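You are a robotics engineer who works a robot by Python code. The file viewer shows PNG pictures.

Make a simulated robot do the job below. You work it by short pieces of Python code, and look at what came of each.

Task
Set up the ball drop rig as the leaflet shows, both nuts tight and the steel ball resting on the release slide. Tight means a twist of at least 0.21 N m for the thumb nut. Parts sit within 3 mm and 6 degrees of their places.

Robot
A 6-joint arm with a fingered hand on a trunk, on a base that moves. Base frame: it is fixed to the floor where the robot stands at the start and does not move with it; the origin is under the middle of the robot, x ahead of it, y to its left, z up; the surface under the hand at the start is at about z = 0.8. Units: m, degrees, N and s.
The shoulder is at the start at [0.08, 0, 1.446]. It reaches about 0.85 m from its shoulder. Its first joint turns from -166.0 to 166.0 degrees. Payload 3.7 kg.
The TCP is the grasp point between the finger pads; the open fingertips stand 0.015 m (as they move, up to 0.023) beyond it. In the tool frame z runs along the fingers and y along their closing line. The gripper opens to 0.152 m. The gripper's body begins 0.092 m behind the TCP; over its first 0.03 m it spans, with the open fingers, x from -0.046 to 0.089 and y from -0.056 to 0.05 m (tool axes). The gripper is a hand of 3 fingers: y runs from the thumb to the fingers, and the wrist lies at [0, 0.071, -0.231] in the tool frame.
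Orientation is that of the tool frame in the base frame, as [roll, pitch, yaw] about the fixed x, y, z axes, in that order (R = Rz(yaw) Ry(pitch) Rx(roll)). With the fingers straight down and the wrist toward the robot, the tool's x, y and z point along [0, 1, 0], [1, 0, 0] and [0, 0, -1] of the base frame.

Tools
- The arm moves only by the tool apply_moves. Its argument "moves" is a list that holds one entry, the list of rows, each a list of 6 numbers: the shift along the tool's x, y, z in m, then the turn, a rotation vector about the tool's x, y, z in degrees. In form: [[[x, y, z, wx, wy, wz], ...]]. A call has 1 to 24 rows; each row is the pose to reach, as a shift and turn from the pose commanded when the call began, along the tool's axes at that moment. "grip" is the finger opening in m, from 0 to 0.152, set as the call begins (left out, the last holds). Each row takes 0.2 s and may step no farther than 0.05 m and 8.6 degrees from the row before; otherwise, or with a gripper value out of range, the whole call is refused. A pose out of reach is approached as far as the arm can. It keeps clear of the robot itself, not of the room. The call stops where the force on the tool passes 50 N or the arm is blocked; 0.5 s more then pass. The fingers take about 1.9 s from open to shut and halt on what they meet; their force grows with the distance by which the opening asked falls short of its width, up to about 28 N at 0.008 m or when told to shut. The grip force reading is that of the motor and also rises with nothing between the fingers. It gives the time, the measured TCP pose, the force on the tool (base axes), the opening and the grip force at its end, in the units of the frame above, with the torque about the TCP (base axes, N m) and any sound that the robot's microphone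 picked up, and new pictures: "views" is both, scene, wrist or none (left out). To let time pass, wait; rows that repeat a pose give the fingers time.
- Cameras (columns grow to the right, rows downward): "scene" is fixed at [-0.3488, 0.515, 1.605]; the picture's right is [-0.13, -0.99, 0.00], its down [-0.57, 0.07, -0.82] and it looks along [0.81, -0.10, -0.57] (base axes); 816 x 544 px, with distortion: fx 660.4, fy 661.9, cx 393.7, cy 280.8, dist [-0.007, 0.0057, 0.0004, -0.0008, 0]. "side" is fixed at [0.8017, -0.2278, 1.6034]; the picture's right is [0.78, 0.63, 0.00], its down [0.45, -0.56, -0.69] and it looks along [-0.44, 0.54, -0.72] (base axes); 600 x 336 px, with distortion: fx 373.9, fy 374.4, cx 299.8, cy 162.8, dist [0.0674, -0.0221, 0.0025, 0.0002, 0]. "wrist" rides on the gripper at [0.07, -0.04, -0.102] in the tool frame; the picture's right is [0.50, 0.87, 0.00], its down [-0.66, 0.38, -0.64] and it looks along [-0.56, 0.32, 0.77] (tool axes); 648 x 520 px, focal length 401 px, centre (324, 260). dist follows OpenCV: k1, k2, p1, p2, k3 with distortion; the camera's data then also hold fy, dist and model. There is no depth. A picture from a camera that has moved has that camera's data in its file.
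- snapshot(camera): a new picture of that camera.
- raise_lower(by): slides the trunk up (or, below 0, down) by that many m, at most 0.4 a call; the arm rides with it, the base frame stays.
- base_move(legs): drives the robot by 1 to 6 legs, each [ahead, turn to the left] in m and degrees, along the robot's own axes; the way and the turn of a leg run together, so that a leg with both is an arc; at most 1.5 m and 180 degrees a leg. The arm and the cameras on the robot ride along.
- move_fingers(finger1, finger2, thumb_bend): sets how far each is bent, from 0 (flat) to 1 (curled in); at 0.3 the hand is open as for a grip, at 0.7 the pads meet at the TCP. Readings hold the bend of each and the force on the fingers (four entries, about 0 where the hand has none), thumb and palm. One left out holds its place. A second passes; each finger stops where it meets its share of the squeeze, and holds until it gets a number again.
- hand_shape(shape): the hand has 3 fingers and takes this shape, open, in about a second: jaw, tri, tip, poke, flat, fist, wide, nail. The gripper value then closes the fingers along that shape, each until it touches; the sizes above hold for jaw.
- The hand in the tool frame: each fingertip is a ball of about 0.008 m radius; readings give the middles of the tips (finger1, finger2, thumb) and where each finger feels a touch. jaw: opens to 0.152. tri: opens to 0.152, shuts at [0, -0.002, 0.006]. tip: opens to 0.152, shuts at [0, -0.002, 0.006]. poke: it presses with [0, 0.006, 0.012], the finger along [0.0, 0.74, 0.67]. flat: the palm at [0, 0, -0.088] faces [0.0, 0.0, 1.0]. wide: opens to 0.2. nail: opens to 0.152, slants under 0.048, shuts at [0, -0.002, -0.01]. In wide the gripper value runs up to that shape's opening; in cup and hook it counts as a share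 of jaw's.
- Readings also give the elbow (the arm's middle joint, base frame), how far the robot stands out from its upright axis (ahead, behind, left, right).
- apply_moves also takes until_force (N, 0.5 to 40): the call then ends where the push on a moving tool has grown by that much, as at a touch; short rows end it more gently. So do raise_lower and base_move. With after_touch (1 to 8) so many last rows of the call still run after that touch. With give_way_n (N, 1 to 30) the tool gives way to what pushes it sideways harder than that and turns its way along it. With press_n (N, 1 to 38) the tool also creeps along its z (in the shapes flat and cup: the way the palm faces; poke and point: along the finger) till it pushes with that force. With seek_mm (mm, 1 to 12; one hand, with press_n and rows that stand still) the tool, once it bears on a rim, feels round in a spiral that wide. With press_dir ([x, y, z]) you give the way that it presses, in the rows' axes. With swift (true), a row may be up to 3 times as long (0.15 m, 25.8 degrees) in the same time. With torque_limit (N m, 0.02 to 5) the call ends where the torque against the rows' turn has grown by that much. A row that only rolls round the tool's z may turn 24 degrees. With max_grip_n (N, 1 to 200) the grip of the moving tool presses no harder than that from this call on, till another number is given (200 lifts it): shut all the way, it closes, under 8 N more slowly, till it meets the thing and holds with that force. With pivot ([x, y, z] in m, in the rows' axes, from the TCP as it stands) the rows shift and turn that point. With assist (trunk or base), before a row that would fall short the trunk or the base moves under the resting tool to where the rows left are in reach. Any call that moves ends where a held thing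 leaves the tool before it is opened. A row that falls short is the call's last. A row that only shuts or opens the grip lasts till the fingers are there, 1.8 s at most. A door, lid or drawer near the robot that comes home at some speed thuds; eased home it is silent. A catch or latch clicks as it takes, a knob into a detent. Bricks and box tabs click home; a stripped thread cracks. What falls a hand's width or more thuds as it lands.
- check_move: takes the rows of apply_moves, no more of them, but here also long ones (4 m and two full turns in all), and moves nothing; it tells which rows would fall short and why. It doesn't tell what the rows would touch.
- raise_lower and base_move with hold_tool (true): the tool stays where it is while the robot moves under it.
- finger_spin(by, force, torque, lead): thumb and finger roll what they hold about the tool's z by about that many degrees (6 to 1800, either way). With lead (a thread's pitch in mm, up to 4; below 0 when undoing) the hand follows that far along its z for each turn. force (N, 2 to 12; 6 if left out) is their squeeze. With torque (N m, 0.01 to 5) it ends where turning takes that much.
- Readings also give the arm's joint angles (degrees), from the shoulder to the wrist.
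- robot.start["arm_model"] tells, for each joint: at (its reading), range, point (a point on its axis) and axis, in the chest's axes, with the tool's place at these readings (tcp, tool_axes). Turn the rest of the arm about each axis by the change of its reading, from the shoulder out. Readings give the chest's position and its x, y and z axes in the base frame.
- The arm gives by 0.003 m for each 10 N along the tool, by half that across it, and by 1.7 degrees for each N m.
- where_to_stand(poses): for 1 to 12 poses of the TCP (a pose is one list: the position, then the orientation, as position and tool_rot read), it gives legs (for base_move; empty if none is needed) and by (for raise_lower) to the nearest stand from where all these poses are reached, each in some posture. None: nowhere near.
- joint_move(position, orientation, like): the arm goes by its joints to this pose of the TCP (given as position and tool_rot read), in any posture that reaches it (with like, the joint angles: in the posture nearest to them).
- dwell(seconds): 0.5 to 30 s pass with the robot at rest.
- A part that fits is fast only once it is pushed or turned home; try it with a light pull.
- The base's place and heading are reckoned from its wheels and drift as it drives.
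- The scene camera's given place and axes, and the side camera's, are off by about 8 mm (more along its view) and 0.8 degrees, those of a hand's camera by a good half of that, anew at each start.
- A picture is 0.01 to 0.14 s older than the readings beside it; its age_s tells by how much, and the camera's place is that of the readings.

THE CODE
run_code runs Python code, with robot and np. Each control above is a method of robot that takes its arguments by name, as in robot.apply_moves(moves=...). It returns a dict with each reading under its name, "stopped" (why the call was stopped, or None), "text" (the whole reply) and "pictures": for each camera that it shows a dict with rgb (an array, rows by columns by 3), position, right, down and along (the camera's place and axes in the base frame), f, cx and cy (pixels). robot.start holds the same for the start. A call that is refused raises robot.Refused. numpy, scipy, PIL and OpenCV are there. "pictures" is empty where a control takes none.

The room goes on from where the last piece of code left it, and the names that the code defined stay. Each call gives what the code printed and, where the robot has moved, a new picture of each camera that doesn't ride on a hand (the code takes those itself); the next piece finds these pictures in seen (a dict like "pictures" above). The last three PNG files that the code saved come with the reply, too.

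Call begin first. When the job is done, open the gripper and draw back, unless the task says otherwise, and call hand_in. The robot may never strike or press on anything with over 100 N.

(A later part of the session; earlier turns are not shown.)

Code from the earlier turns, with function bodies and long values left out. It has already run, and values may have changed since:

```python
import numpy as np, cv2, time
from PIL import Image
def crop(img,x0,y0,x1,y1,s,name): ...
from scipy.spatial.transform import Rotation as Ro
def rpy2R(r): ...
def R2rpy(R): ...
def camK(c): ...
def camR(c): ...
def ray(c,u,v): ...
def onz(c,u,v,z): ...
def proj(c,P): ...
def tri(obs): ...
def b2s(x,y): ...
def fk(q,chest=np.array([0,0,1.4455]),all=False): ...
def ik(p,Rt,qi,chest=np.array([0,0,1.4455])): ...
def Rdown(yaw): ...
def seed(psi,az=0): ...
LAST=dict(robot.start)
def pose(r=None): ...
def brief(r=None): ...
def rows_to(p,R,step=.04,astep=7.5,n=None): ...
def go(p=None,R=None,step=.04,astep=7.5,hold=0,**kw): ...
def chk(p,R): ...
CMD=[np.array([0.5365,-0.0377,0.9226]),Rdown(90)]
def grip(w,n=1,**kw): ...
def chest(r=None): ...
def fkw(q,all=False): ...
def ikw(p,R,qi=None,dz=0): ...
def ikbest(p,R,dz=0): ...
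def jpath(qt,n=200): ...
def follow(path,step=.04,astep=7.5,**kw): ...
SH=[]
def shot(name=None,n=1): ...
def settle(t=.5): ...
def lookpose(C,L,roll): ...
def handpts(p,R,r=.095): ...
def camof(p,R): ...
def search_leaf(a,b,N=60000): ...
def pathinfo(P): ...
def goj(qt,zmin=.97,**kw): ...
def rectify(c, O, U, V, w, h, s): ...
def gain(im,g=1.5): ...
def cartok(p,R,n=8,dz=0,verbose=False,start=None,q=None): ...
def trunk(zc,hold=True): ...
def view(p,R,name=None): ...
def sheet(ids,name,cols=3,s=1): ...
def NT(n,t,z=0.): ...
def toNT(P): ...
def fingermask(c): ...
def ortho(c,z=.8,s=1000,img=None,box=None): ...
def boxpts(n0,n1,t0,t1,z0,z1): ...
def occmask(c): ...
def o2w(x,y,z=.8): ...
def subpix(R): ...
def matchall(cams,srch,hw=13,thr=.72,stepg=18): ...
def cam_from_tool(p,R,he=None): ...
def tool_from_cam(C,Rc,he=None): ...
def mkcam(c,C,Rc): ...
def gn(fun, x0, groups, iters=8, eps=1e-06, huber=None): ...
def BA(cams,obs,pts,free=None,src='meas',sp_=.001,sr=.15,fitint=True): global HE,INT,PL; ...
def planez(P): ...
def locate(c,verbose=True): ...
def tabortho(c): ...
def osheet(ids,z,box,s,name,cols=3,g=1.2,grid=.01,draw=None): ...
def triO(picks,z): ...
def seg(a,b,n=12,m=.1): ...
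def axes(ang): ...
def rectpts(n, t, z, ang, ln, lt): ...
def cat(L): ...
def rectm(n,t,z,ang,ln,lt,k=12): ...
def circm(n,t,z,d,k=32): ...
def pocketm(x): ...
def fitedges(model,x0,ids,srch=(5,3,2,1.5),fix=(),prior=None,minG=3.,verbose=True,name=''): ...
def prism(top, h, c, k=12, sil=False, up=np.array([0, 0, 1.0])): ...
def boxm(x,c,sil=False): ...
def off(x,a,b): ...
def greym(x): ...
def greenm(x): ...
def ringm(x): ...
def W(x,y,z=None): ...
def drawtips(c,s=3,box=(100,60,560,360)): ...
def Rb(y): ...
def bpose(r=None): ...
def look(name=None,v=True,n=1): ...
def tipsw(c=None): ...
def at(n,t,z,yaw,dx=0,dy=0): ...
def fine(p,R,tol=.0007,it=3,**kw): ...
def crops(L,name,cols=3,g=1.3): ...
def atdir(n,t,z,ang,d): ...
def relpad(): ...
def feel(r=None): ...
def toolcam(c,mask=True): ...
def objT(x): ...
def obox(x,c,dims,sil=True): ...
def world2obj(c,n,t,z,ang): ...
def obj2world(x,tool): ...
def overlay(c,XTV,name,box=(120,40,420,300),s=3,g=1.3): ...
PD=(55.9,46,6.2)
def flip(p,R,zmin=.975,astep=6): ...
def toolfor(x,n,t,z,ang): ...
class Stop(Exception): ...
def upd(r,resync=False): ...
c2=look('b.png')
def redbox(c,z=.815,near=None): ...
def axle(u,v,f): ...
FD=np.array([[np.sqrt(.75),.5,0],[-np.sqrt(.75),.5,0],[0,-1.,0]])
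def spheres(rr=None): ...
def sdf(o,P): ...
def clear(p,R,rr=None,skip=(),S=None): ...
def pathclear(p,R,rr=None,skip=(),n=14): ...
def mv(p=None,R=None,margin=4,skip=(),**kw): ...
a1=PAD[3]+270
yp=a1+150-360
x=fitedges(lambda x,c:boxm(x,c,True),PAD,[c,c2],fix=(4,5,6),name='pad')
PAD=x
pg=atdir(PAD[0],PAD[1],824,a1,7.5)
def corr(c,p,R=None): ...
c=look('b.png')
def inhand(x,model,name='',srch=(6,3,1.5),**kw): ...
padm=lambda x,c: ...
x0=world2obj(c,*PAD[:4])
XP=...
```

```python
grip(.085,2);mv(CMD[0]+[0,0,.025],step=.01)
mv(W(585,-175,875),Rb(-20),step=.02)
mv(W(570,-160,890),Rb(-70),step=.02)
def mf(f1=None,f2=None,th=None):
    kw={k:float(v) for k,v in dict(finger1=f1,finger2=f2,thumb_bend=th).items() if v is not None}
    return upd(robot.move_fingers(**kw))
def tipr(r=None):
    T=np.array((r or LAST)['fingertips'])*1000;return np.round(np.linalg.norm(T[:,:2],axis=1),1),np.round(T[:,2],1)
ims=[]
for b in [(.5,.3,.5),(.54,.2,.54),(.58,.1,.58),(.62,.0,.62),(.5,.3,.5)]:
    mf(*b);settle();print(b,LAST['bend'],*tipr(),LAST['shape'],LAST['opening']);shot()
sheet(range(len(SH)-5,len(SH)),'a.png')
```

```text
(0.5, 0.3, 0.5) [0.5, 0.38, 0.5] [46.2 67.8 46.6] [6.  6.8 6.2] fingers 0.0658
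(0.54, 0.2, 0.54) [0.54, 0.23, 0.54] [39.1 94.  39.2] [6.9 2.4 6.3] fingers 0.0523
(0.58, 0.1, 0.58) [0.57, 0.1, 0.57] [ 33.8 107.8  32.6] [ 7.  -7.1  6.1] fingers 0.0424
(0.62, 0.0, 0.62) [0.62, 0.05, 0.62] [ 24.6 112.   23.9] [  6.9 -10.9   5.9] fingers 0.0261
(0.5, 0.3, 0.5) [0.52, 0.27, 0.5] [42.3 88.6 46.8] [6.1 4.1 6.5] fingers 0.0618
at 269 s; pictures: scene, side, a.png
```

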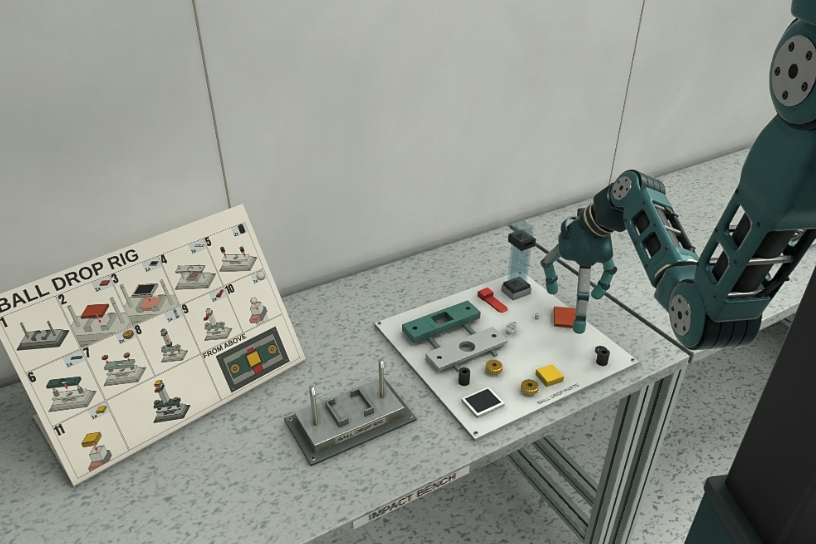

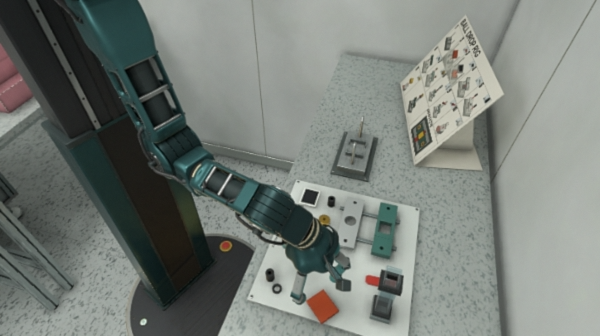

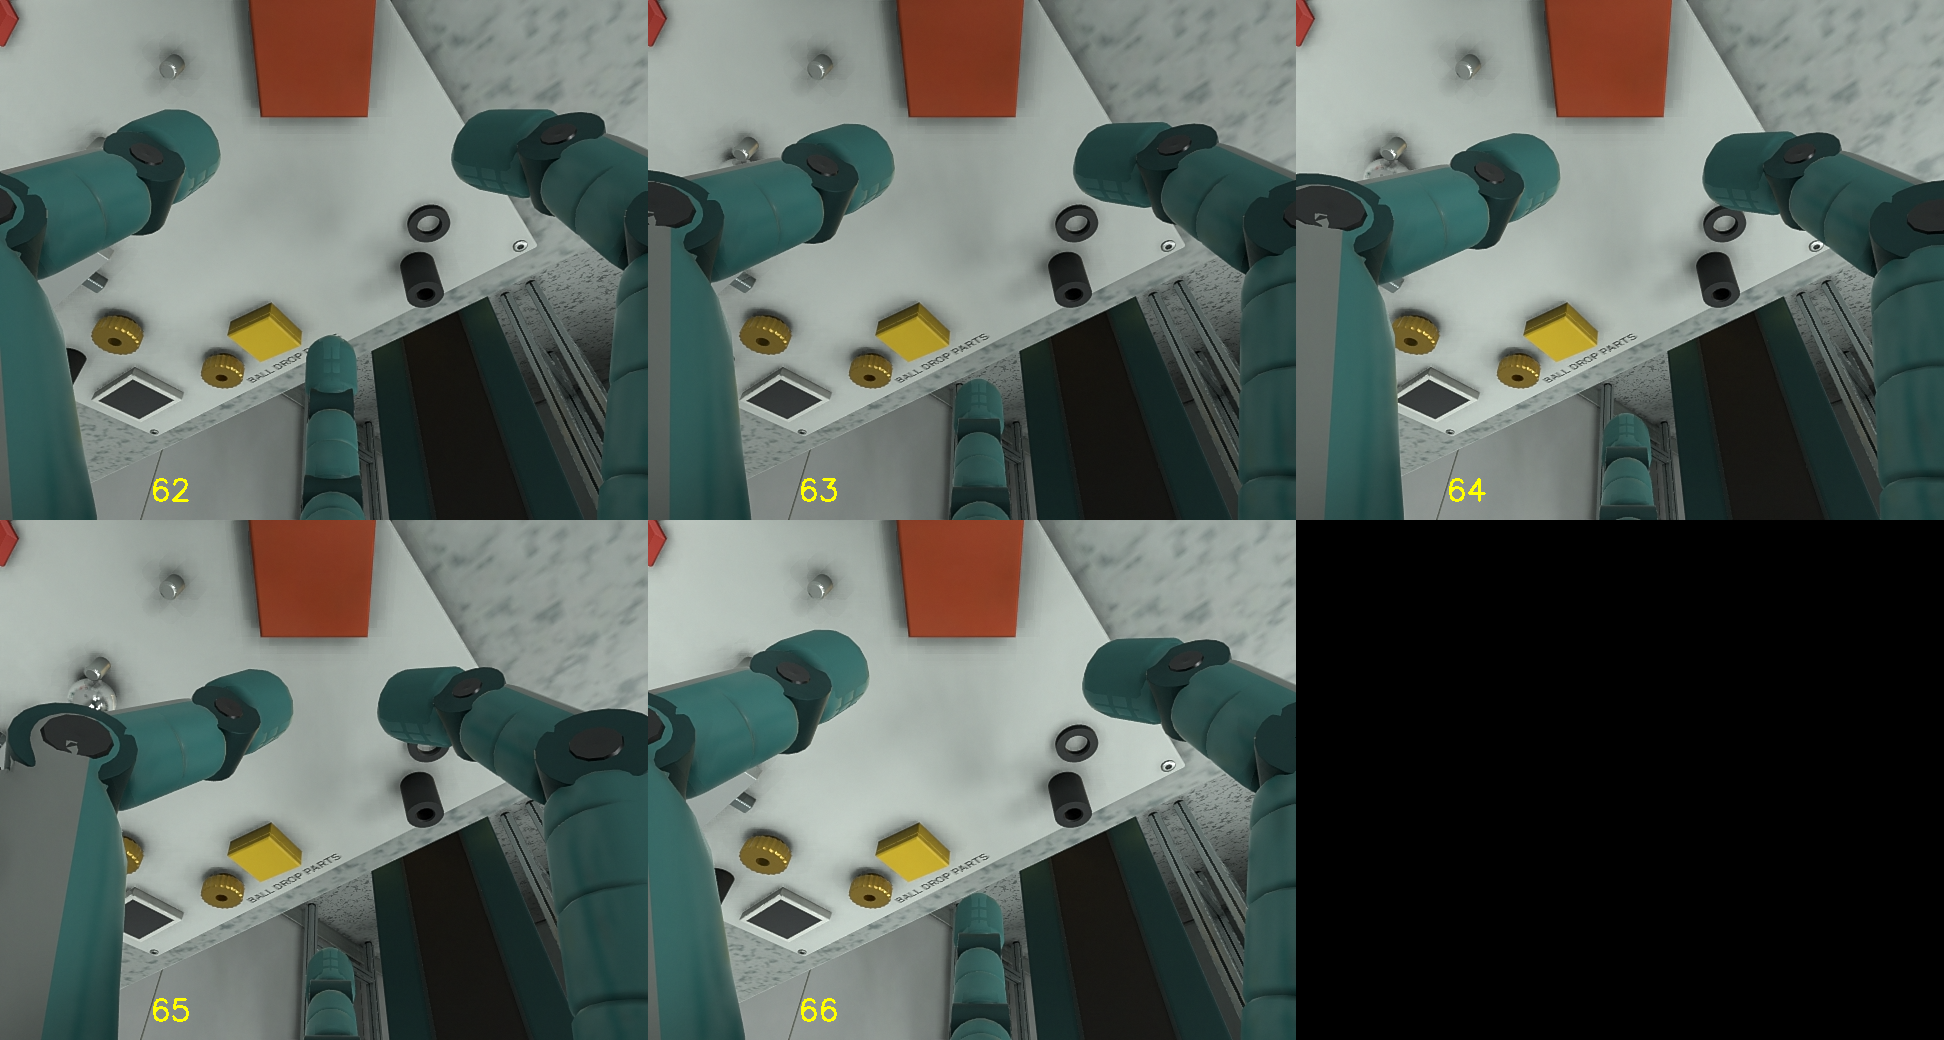

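```python
def spheres(rr=None):
    rr=np.linalg.norm(np.array(LAST['fingertips'])[:,:2],axis=1)*1000 if rr is None else np.broadcast_to(rr,3)
    S=[]
    for k,(d,r_) in enumerate(zip(FD,rr)):
        xs=[8,15,23,37,48,84,110]
        rd=np.interp(r_,xs,[22,28,35,46,54,79,95] if k==2 else [25,32,40,53,61,86,97]);rm=np.interp(r_,xs,[42,47,52,62,67,74,76]);zm=np.interp(r_,xs,[-42,-43,-43,-46,-48,-52,-54]);zt=np.interp(r_,[84,94,108,112],[0,-3.5,-13,-17])
        ch=[(r_+2.5,5+zt,10.6),(rd,-17+zt*.8,11.5),(rm,zm,12.5),(38,-105,12)]
        for a,b in zip(ch[:-1],ch[1:]):
            for s in np.linspace(0,1,10): v=np.array(a)+(np.array(b)-a)*s;S.append([*(d*v[0]+[0,0,v[1]]),v[2]])
    for a in np.arange(0,360,30): S.append([33*np.cos(np.radians(a)),33*np.sin(np.radians(a)),-115,25])
    S+=[[0,0,-115,27],[66,-38,-108,22],[45,-26,-120,12],[0,25,-165,42],[0,50,-200,42],[0,71,-231,45]]
    return np.array(S)
mf(.51,.1,.51);settle(2);print(tipr())
mv(W(588,-163,860),Rb(-70),step=.02);c=look('a.png')
x=redbox(c);PAD=fitedges(lambda x,c:boxm(x,c,True),[*x[:2],815.6,x[3],*PD],[c],fix=(2,4,5,6),name='pad')
yp=PAD[3]-30;pg=atdir(PAD[0],PAD[1],824,PAD[3]+180,17.5)
mv(*corr(c,pg+[0,0,.014],Rb(yp)),step=.01);c=look()
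PAD=fitedges(lambda x,c:boxm(x,c,True),PAD,[c],fix=(2,4,5,6),name='pad');pg=atdir(PAD[0],PAD[1],824,PAD[3]+180,17.5)
print(toNT(c['tool'][0]-pg)*1000,R2rpy(c['tool'][1]))
mv(*corr(c,pg+[0,0,.006]),step=.01)
r=go(CMD[0]+[0,0,-.011],step=.001,until_force=2.5);feel();c=look('b.png')
XP=inhand(world2obj(c,*PAD[:4]),padm,'before')
```

```text
(array([ 44.3, 107.7,  41.8]), array([ 6.5, -6.7,  4.7]))
id 67 few matches 2
pad [ 602.57 -178.32  815.6   -39.83   55.9    46.      6.2 ] n [48] med px 0.2
id 68 few matches 2
pad [ 602.01 -178.35  815.6   -39.73   55.9    46.      6.2 ] n [48] med px 0.29
[ 0.5631  0.1055 14.3   ] [179.6   0.  -47.4]
t 278.1 bp [ 587.5 -166.1  822.8] -69.8 F [0.5, 0.7, 1.1] T [-0.02, -0.01, 0.04] open 0.0594 gf 0.0 ff [0.0, 0.0, 0.1, 0.0] 
   tips [[38.9, 21.2, 6.5], [-93.3, 53.8, -6.7], [0.0, -41.9, 3.8]] touch None stopped in row 11: the force on the tool changed by as much as was asked; the commanded pose now lies on the row's line, as far along as the tool got 
id 69 few matches 0
before [ 14.96  -9.46   8.77  -0.3   -2.09 -29.85] n [78] med px 0.1
at 279 s; pictures: scene, side, a.png, b.png
```

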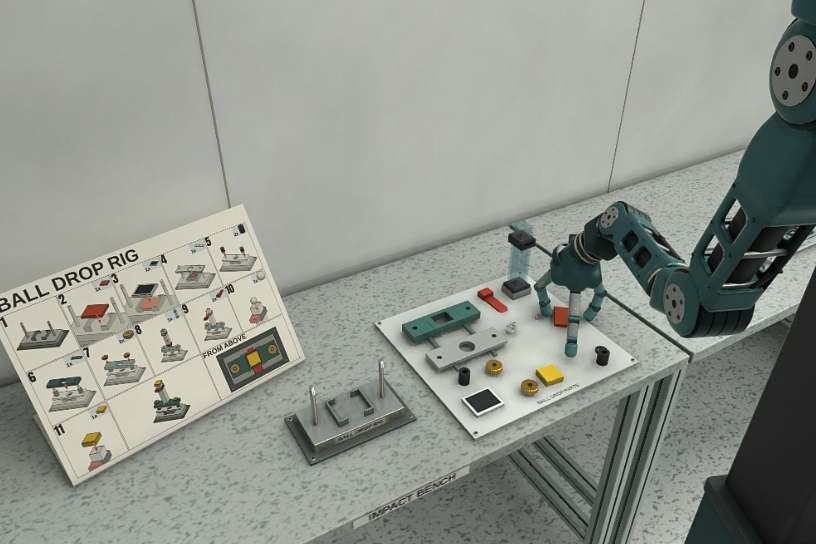

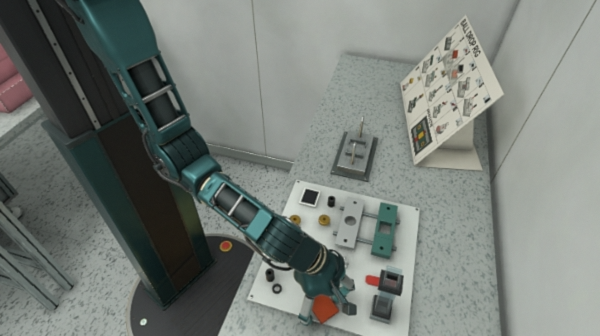

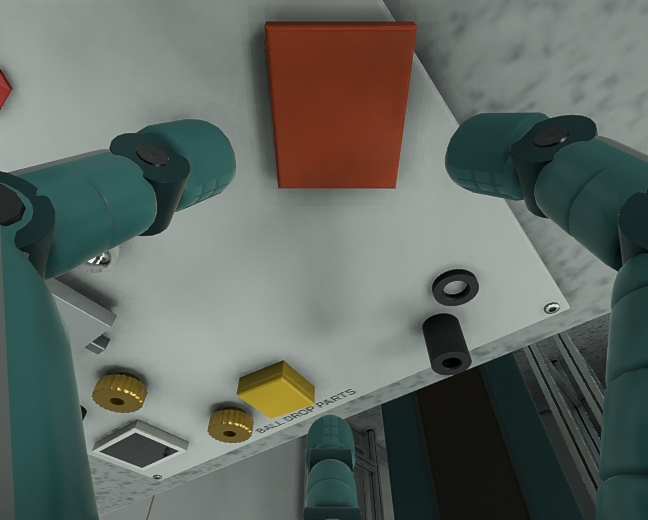

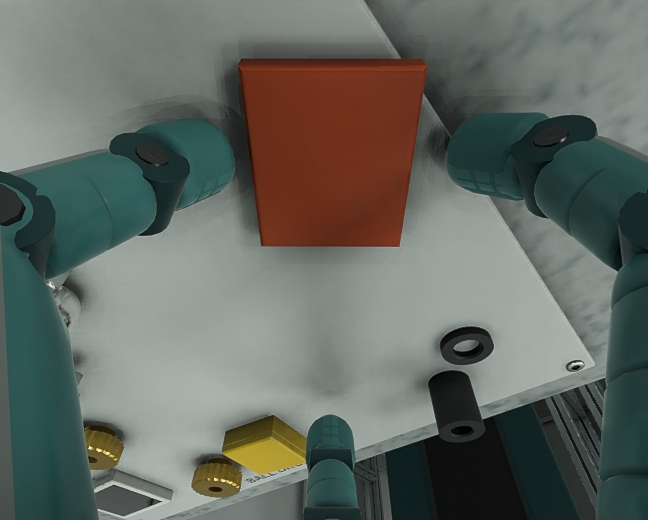

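```python
def rotw(ax,deg): return Ro.from_rotvec(np.array(ax,float)/np.linalg.norm(ax)*np.radians(deg)).as_matrix()
go(CMD[0]+[0,0,.004],max_grip_n=12)
mf(.47,None,.47);settle();print(tipr());mf(.51,None,.51);settle();print(tipr())
e_=np.array([np.sqrt(.75),-.5,0]);lat=np.array([.5,np.sqrt(.75),0])   # toward the camera; toward finger1
# tilt so that the thumb side is lower
Rn=CMD[1]@rotw(e_,-1.2);print((Rn@(-lat*30))[2],(Rn@(lat*30))[2])
go(CMD[0],Rn)
r=go(CMD[0]+[0,0,-.009],step=.001,until_force=3,max_grip_n=5);feel()
settle();feel()
```

```text
(array([ 51.8, 107.7,  48.1]), array([ 5.4, -6.7,  5. ]))
(array([ 44.4, 107.7,  42.7]), array([ 6.1, -6.7,  6.4]))
-0.6736066557721729 0.6736066557721729
t 284.6 bp [ 587.9 -166.8  822.6] -69.7 F [-0.3, 0.8, 0.3] T [0.05, -0.02, 0.0] open 0.0586 gf 0.2 ff [0.0, 0.0, 0.6, 0.0] 
   tips [[38.5, 22.1, 6.1], [-93.3, 53.8, -6.7], [0.3, -39.6, 5.1]] touch [None, None, [-0.0044, -0.0426, 0.0145]] stopped in row 7: the force on the tool changed by as much as was asked; the commanded pose now lies on the row's line, as far along as the tool got 
t 285.1 bp [ 586.5 -166.1  823.3] -69.7 F [0.12, -0.27, 0.77] T [0.06, -0.02, 0.02] open 0.0599 gf 0.4 ff [0.1, 0.0, 1.2, 0.1] 
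   tips [[38.5, 22.1, 6.1], [-93.3, 53.8, -6.7], [-0.4, -42.0, 5.0]] touch [None, None, [-0.0043, -0.0438, 0.0141]]
at 285 s; pictures: scene, side
```

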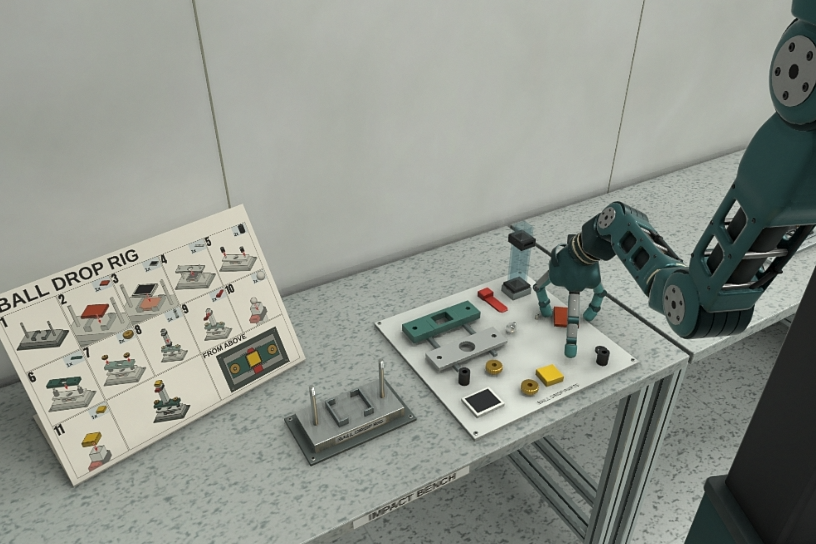

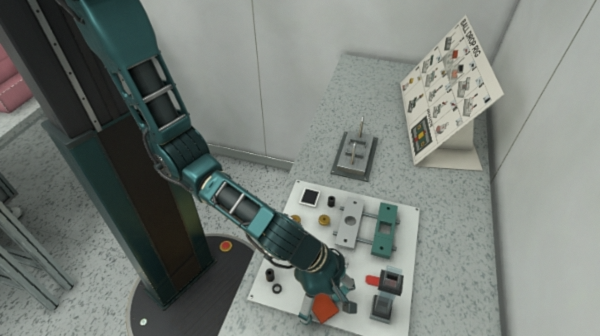

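```python
mf(.61,None,.61);feel();settle(1);feel();XP=inhand(XP,padm,'closed',srch=(10,6,3,1.5))
Image.fromarray(inhand.cc['rgb']).save('b.png')
r=go(CMD[0]+[0,0,.005],step=.0015);feel();XP=inhand(XP,padm,'lifted')
for i in range(4):
    settle(1.5);print(LAST['time'],LAST['finger forces'],LAST['grasp_force'],*tipr());XP=inhand(XP,padm,'  ')
    if max(LAST['finger forces'])<.5: break
feel();overlay(inhand.cc,padm(XP,inhand.cc),'a.png')
```

```text
t 286.1 bp [ 587.8 -165.1  824.9] -69.9 F [0.29, 0.13, 2.12] T [0.07, -0.08, -0.01] open 0.0532 gf 1.4 ff [0.0, 0.0, 2.7, 0.1] 
   tips [[32.8, 20.5, 7.1], [-93.3, 53.8, -6.7], [0.7, -39.5, 6.3]] touch [None, None, [-0.0042, -0.0421, 0.0157]]  
t 287.1 bp [ 587.6 -165.1  824.9] -69.9 F [0.63, 0.24, 2.56] T [0.03, -0.06, 0.01] open 0.0525 gf 0.8 ff [0.1, 0.0, 2.8, 0.0] 
   tips [[34.1, 18.7, 6.9], [-93.3, 53.8, -6.7], [0.7, -39.5, 6.3]] touch [None, None, [-0.0045, -0.042, 0.0163]]  
closed [ 15.97  -9.5    9.93  -0.01  -2.75 -29.81] n [79] med px 0.13
t 288.3 bp [ 587.3 -165.7  828.5] -69.8 F [-0.2, -0.2, 0.6] T [0.0, 0.0, -0.03] open 0.0522 gf 0.0 ff [0.1, 0.0, 0.0, 0.0] 
   tips [[34.1, 18.7, 6.9], [-93.3, 53.8, -6.7], [0.7, -39.5, 6.3]] touch None  
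lifted [ 15.6  -10.27  13.79   1.06  -3.17 -29.67] n [80] med px 0.17
289.8 [0.0, 0.1, 0.0, 0.0, 0.1, 0.0] 0.0 [ 38.9 107.7  39.5] [ 6.9 -6.7  6.3]
   [ 15.28  -9.78  14.14   0.27  -2.49 -30.02] n [79] med px 0.18
t 289.8 bp [ 587.5 -165.6  828.6] -69.8 F [-0.01, 0.11, 0.04] T [-0.02, -0.02, 0.01] open 0.0522 gf 0.0 ff [0.0, 0.1, 0.1, 0.0] 
   tips [[34.1, 18.7, 6.9], [-93.3, 53.8, -6.7], [0.7, -39.5, 6.3]] touch None
at 290 s; pictures: scene, side, b.png, a.png
```

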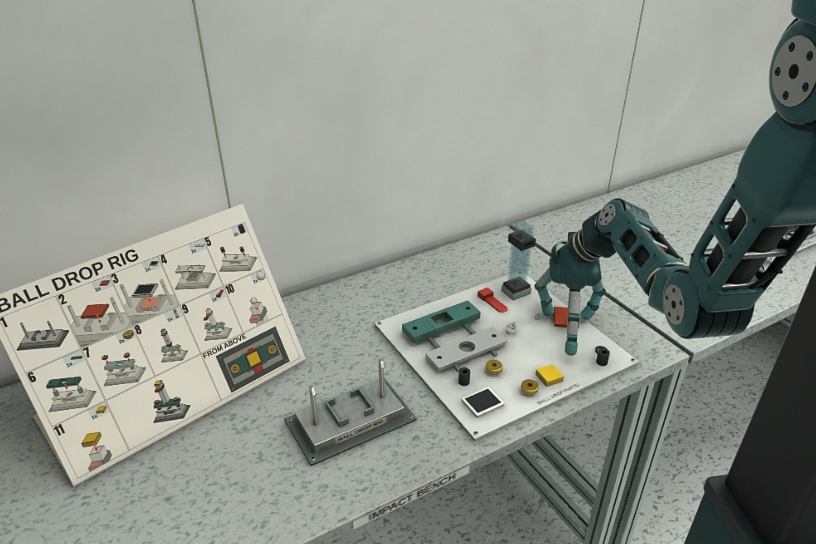

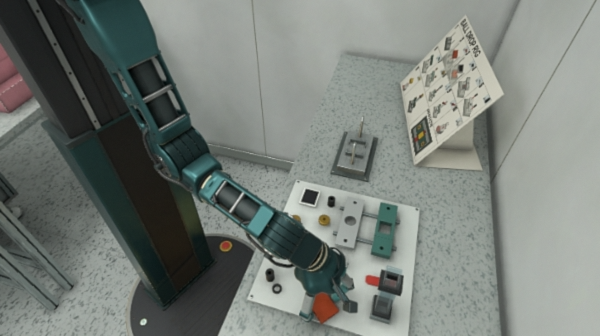

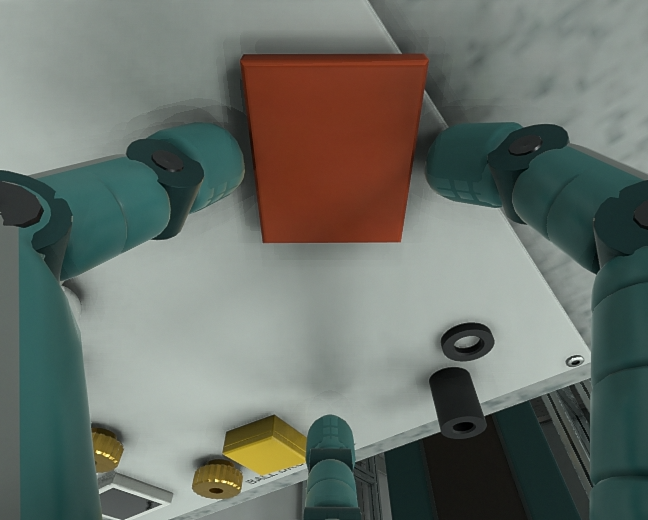

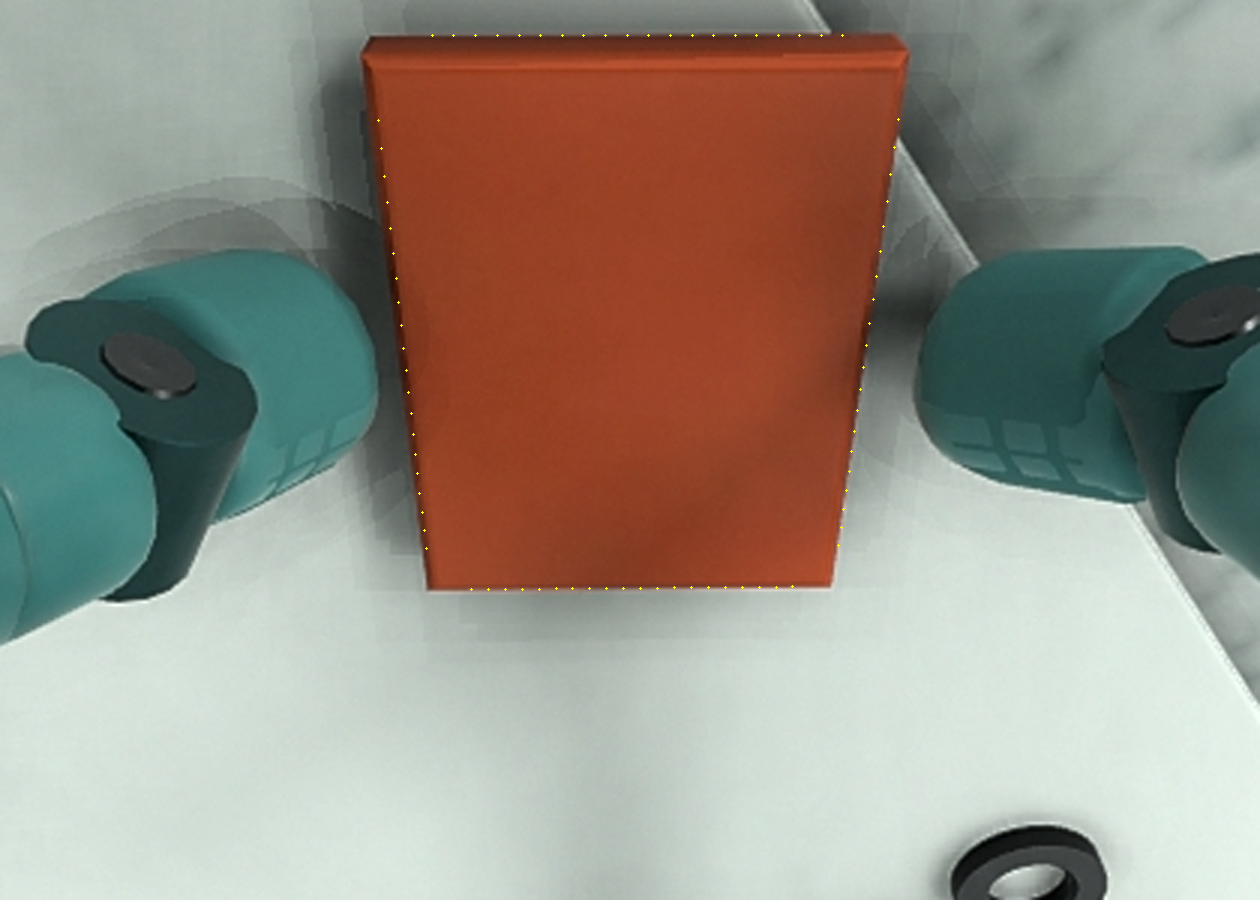

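```python
go(CMD[0]+[0,0,-.0035],step=.0018);settle();feel();XP=inhand(XP,padm,'low')
for k in range(3):
    mf(.61+.005*k,None,.61+.005*k);settle(.5);feel()
    if min(LAST['finger forces'][0],LAST['finger forces'][4])>1.2: break
XP=inhand(XP,padm,'closed',srch=(10,6,3,1.5));overlay(inhand.cc,padm(XP,inhand.cc),'a.png')
```

```text
t 291.2 bp [ 585.9 -166.5  825.1] -69.8 F [0.11, 0.09, 0.12] T [0.01, -0.03, -0.01] open 0.051 gf 0.3 ff [0.0, 0.0, 0.2, 0.0] 
   tips [[34.1, 18.7, 6.9], [-93.3, 53.8, -6.7], [0.6, -36.8, 5.6]] touch None  
low [ 15.98 -10.27  10.22   0.75  -3.07 -29.81] n [78] med px 0.15
t 292.9 bp [ 586.9 -165.7  824.3] -69.8 F [0.88, 0.89, 2.04] T [0.03, -0.05, 0.02] open 0.0429 gf 2.7 ff [2.0, 0.0, 3.4, 0.0] 
   tips [[31.1, 18.2, 7.5], [-93.3, 53.8, -6.7], [0.3, -30.1, 7.4]] touch [[0.028, 0.0125, 0.0103], None, [0.0019, -0.0256, 0.0108]]  
closed [ 17.17  -9.08   3.65   5.09   4.98 -32.91] n [58] med px 0.22
at 293 s; pictures: scene, side, a.png
```

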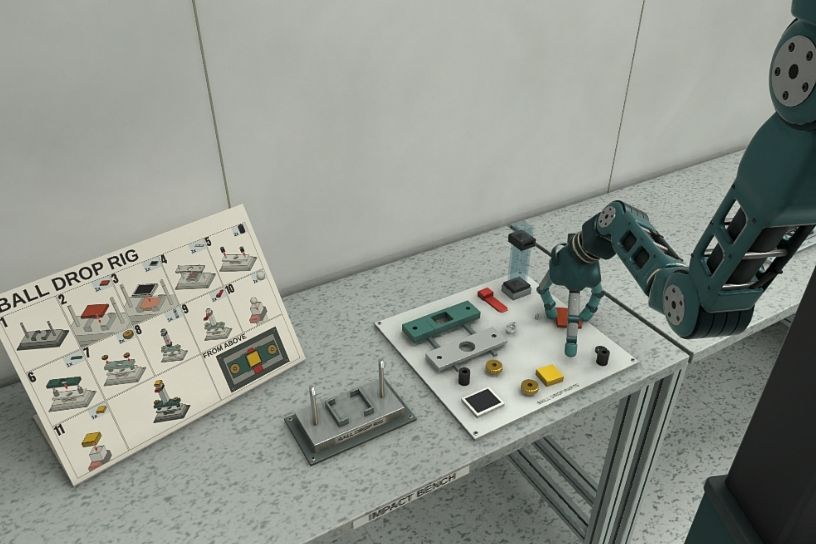

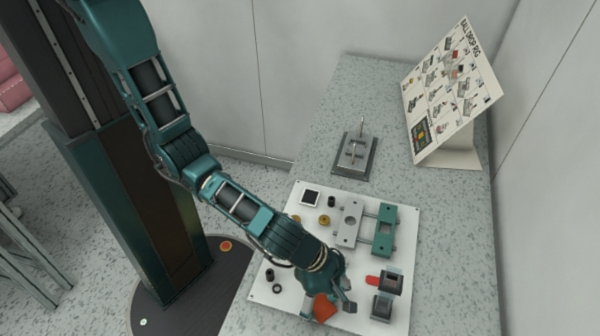

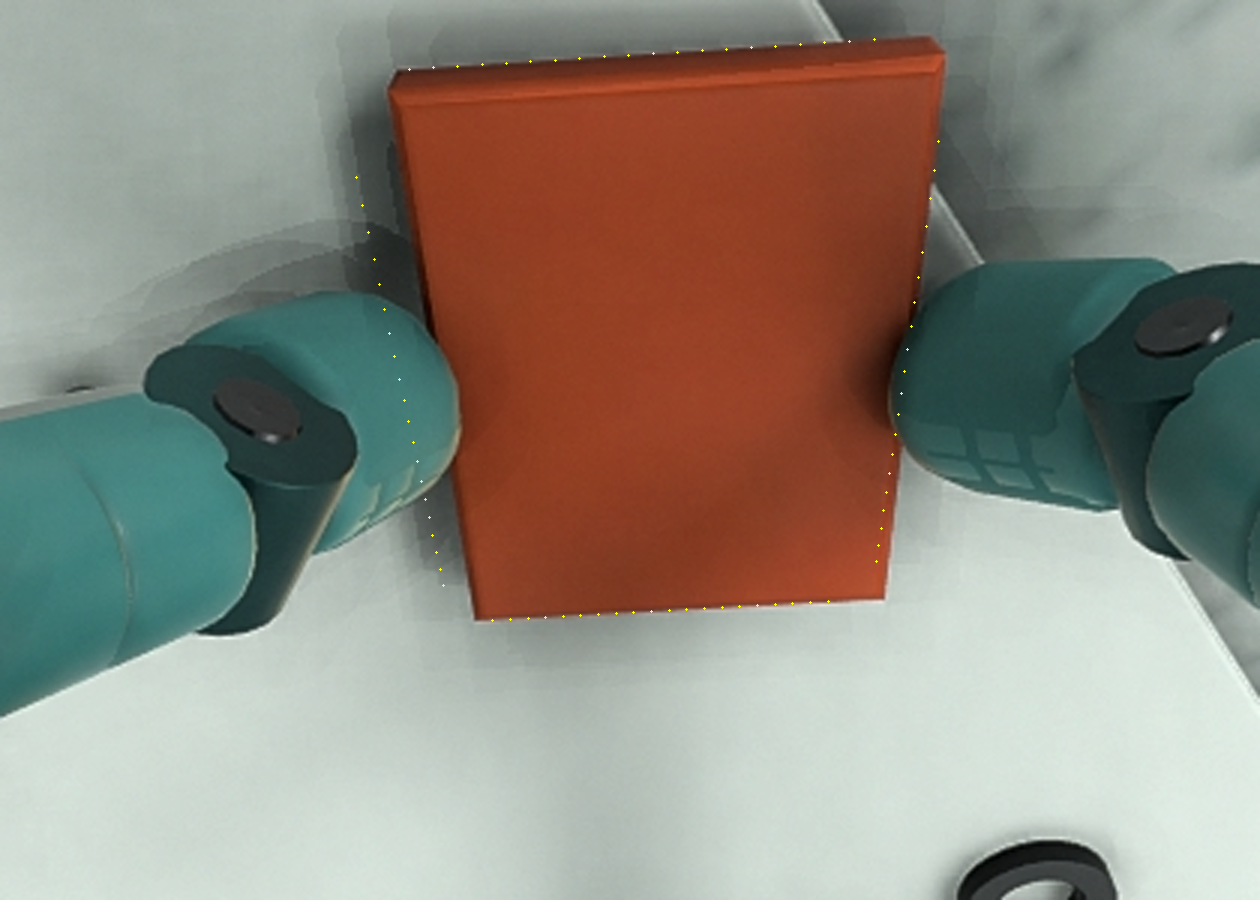

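```python
def robustfit(x,model,cc,dxy=4,dang=4,name='',fixz=True,n=14,**kw):
    best=None;rs_=np.random.RandomState(1)
    for k in range(n):
        x0=np.array(x,float)
        if k: x0[:2]+=rs_.uniform(-dxy,dxy,2);x0[5]+=rs_.uniform(-dang,dang)
        y=fitedges(model,x0,[cc],srch=(8,4,2),fix=(2,3,4) if fixz else (),verbose=False)
        y=fitedges(model,y,[cc],srch=(2,1.5),verbose=False,**kw)
        ok,q,nr=fitedges.D[0];X=model(y,cc)[0];e=abs(((proj(cc,X)-q)*nr).sum(1));sc_=(ok&(e<.5)).sum()
        if best is None or sc_>best[0]: best=(sc_,y)
    print(name,np.round(best[1],2),'inliers',best[0]);return best[1]
XP=robustfit([18,-7,9.8,.5,-2.5,-33],padm,inhand.cc,name='closed')
r=go(CMD[0]+[0,0,.006],step=.0015);feel();XP=inhand(XP,padm,'lifted')
for i in range(5):
    settle(2);print(LAST['time'],LAST['finger forces'],LAST['grasp_force'],*tipr());XP=inhand(XP,padm,'  ')
    if max(LAST['finger forces'])<.5: break
feel();overlay(inhand.cc,padm(XP,inhand.cc),'a.png')
```

```text
closed [ 16.82  -6.51   9.58   0.96  -0.81 -33.25] inliers 63
t 294.0 bp [ 587.2 -167.   830.7] -69.8 F [0.1, 1.5, 0.9] T [-0.04, 0.02, 0.0] open 0.0385 gf 2.5 ff [2.5, 0.0, 2.5, 0.0] 
   tips [[32.0, 18.0, 6.2], [-93.3, 53.8, -6.7], [0.3, -25.0, 6.0]] touch [[0.032, 0.0149, 0.0165], None, [0.0039, -0.0196, 0.0083]]  
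lifted [ 17.75  -5.14   5.71  10.7    0.31 -36.13] n [52] med px 0.12
296.0 [3.1, 0.0, 0.0, 0.1, 2.4, 0.0] 2.5 [ 38.2 107.7  22.7] [ 8.  -6.7  4.5]
   [ 18.34  -3.84   4.6   12.36  -0.55 -39.2 ] n [49] med px 0.08
298.0 [3.1, 0.0, 0.0, 0.1, 2.3, 0.1] 3.1 [ 38.2 107.7  22.7] [ 8.  -6.7  4.5]
   [ 18.42  -3.8    4.59  12.41  -0.46 -39.3 ] n [51] med px 0.09
300.0 [2.9, 0.1, 0.0, 0.0, 2.2, 0.1] 3.1 [ 38.2 107.7  22.7] [ 8.  -6.7  4.5]
   [ 18.38  -3.07   6.16  11.22  -1.28 -39.77] n [53] med px 0.11
302.0 [2.8, 0.0, 0.1, 0.0, 2.2, 0.0] 3.0 [ 38.2 107.7  22.7] [ 8.  -6.7  4.5]
   [ 18.38  -3.04   6.3   10.9   -1.11 -39.99] n [53] med px 0.09
304.0 [2.9, 0.1, 0.0, 0.1, 2.1, 0.0] 2.1 [ 38.2 107.7  22.7] [ 8.  -6.7  4.5]
   [ 18.33  -3.05   6.43  10.64  -0.97 -40.15] n [54] med px 0.11
t 304.0 bp [ 587.3 -167.1  831.1] -69.8 F [0.19, 0.01, 0.71] T [0.02, -0.02, -0.02] open 0.0377 gf 2.1 ff [2.9, 0.1, 2.1, 0.0] 
   tips [[33.0, 19.3, 8.0], [-93.3, 53.8, -6.7], [0.2, -22.7, 4.5]] touch [[0.0337, 0.0151, 0.0161], None, [0.0039, -0.0179, 0.0083]]
at 304 s; pictures: scene, side, a.png
```

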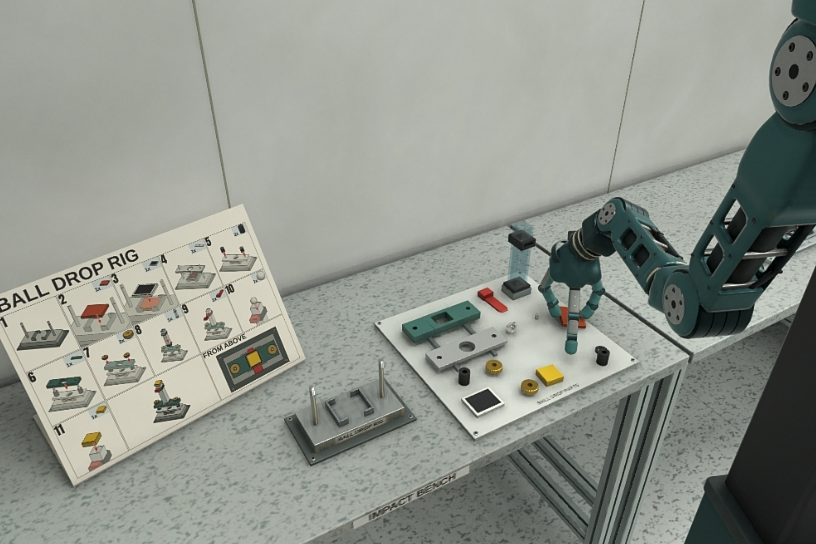

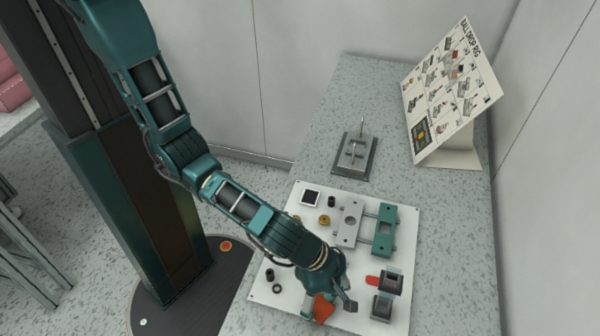

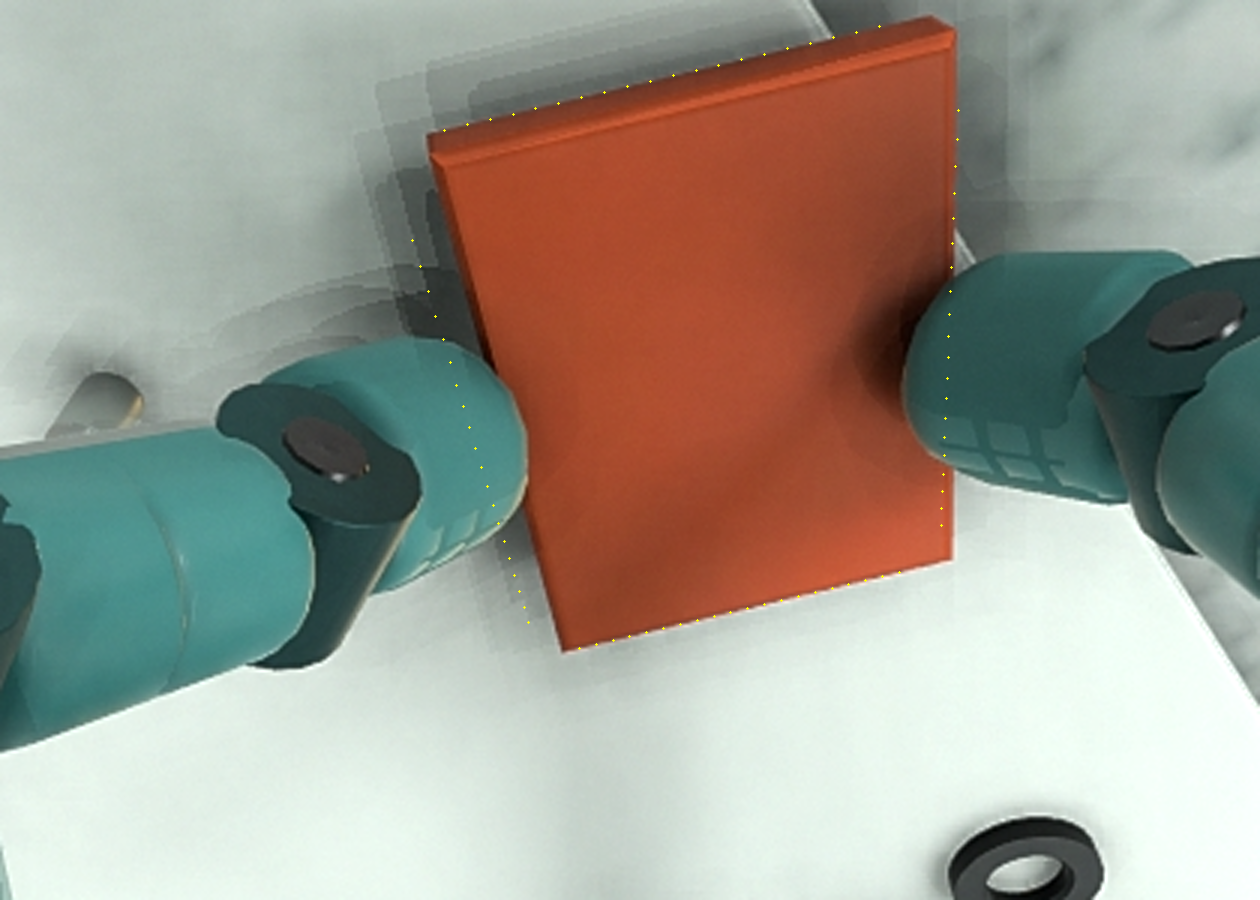

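```python
go(CMD[0]+[0,0,-.003],step=.0015,max_grip_n=12)
mf(.48,None,.48);settle(1);print(tipr())
go(CMD[0]+[0,0,.02],step=.01);c=look('a.png')
x=redbox(c);print(x);PAD=fitedges(lambda x,c:boxm(x,c,True),[*x[:2],815.4,x[3],*PD],[c],fix=(2,4,5,6),name='pad')
osheet([c],.8085,(.53,.66,-.25,-.11),6000,'b.png',cols=1)
```

```text
(array([ 49.9, 107.7,  46.3]), array([ 6.1, -6.7,  5.1]))
id 82 few matches 2
[596.7600708007812, -181.03048706054688, 815.0, -32.4145393371582, 57.76840591430664, 46.63327407836914]
pad [ 596.53 -181.34  815.4   -32.55   55.9    46.      6.2 ] n [35] med px 0.21
at 309 s; pictures: scene, side, a.png, b.png
```

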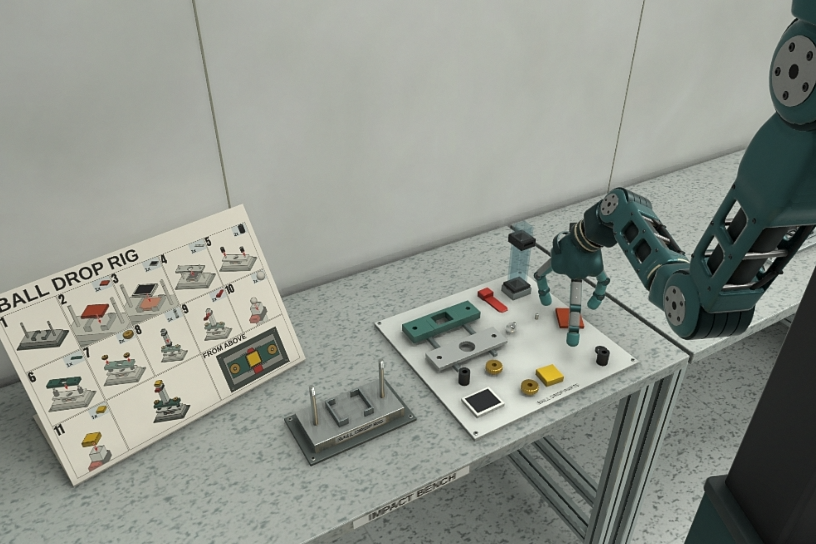

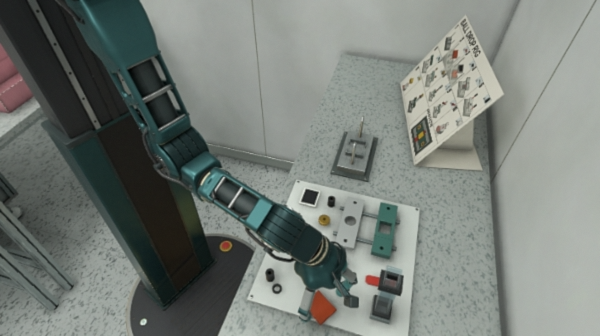

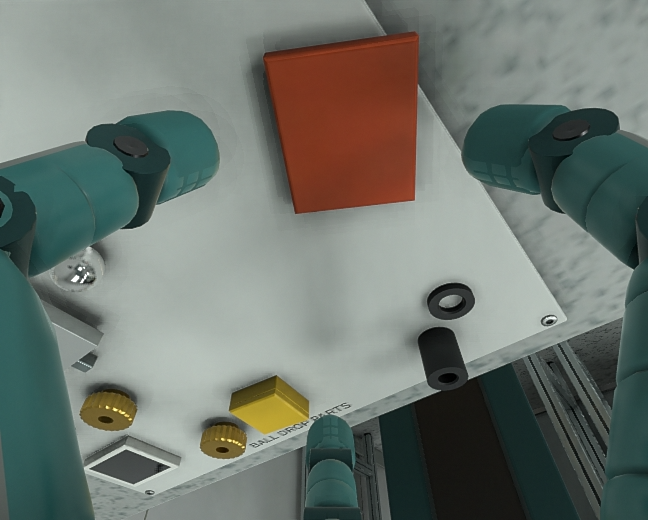

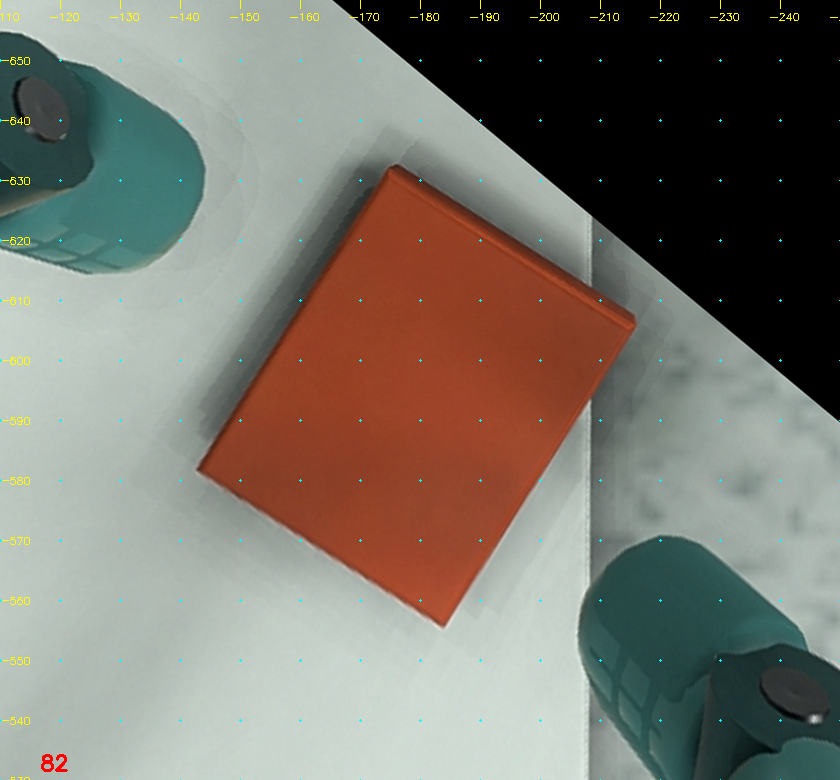

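```python
mf(.51,None,.51);settle();print(tipr())
yp=PAD[3]-30;pg=atdir(PAD[0],PAD[1],826,PAD[3]+180,20)
mv(*corr(c,pg+[0,0,.012],Rb(yp)),step=.01);c=look();print(toNT(c['tool'][0]-pg)*1000,R2rpy(c['tool'][1]))
mv(*corr(c,pg),step=.005);feel()
XP=inhand(world2obj(dict(tool=pose()),*PAD[:4]),padm,'before')
gap=-np.array(LAST['fingertips'][2])@lat*1000-7.5+XP[:3]@lat-23;print('gap',gap)
d=atdir(0,0,0,PAD[3]-90,13+gap)
r=go(CMD[0]+d,step=.002);feel()
go(CMD[0]-d/np.linalg.norm(d)*.005+[0,0,.002]);c=look('a.png')
x=redbox(c);print(x);PAD=fitedges(lambda x,c:boxm(x,c,True),[*x[:2],815.4,x[3],*PD],[c],fix=(2,4,5,6),name='pad')
```

```text
(array([ 44.7, 107.7,  41.9]), array([ 5.4, -6.7,  4. ]))
id 83 few matches 2
[-0.0595 -0.3423 11.7   ] [-179.8    0.1  -40.2]
t 312.2 bp [ 580.3 -172.5  824.1] -62.7 F [0.4, -0.3, -0.3] T [-0.01, -0.04, 0.0] open 0.0603 gf 0.2 ff [0.1, 0.0, 0.1, 0.1] 
   tips [[38.8, 22.1, 5.4], [-93.3, 53.8, -6.7], [0.5, -41.9, 4.0]] touch None  
before [ 16.29  -9.35   8.99   0.24  -0.06 -30.23] n [80] med px 0.02
gap 5.583591231882458
t 314.5 bp [ 569.2 -186.6  825.4] -62.7 F [0.6, 1.1, 0.0] T [0.03, 0.01, -0.02] open 0.0603 gf 0.2 ff [0.0, 0.0, 0.3, 0.0] 
   tips [[38.8, 22.1, 5.4], [-93.3, 53.8, -6.7], [0.5, -41.9, 4.0]] touch None  
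id 85 n 9 px 0.041 true-meas [ 0.18  0.22 -0.04 -0.02  0.07 -0.08] true-cmd [ 0.2  0.3 -0.2]
[590.2808227539062, -191.17501831054688, 815.0, -32.487030029296875, 57.16787338256836, 46.19961166381836]
pad [ 589.84 -190.91  815.4   -32.5    55.9    46.      6.2 ] n [45] med px 0.45
at 316 s; pictures: scene, side, a.png
```

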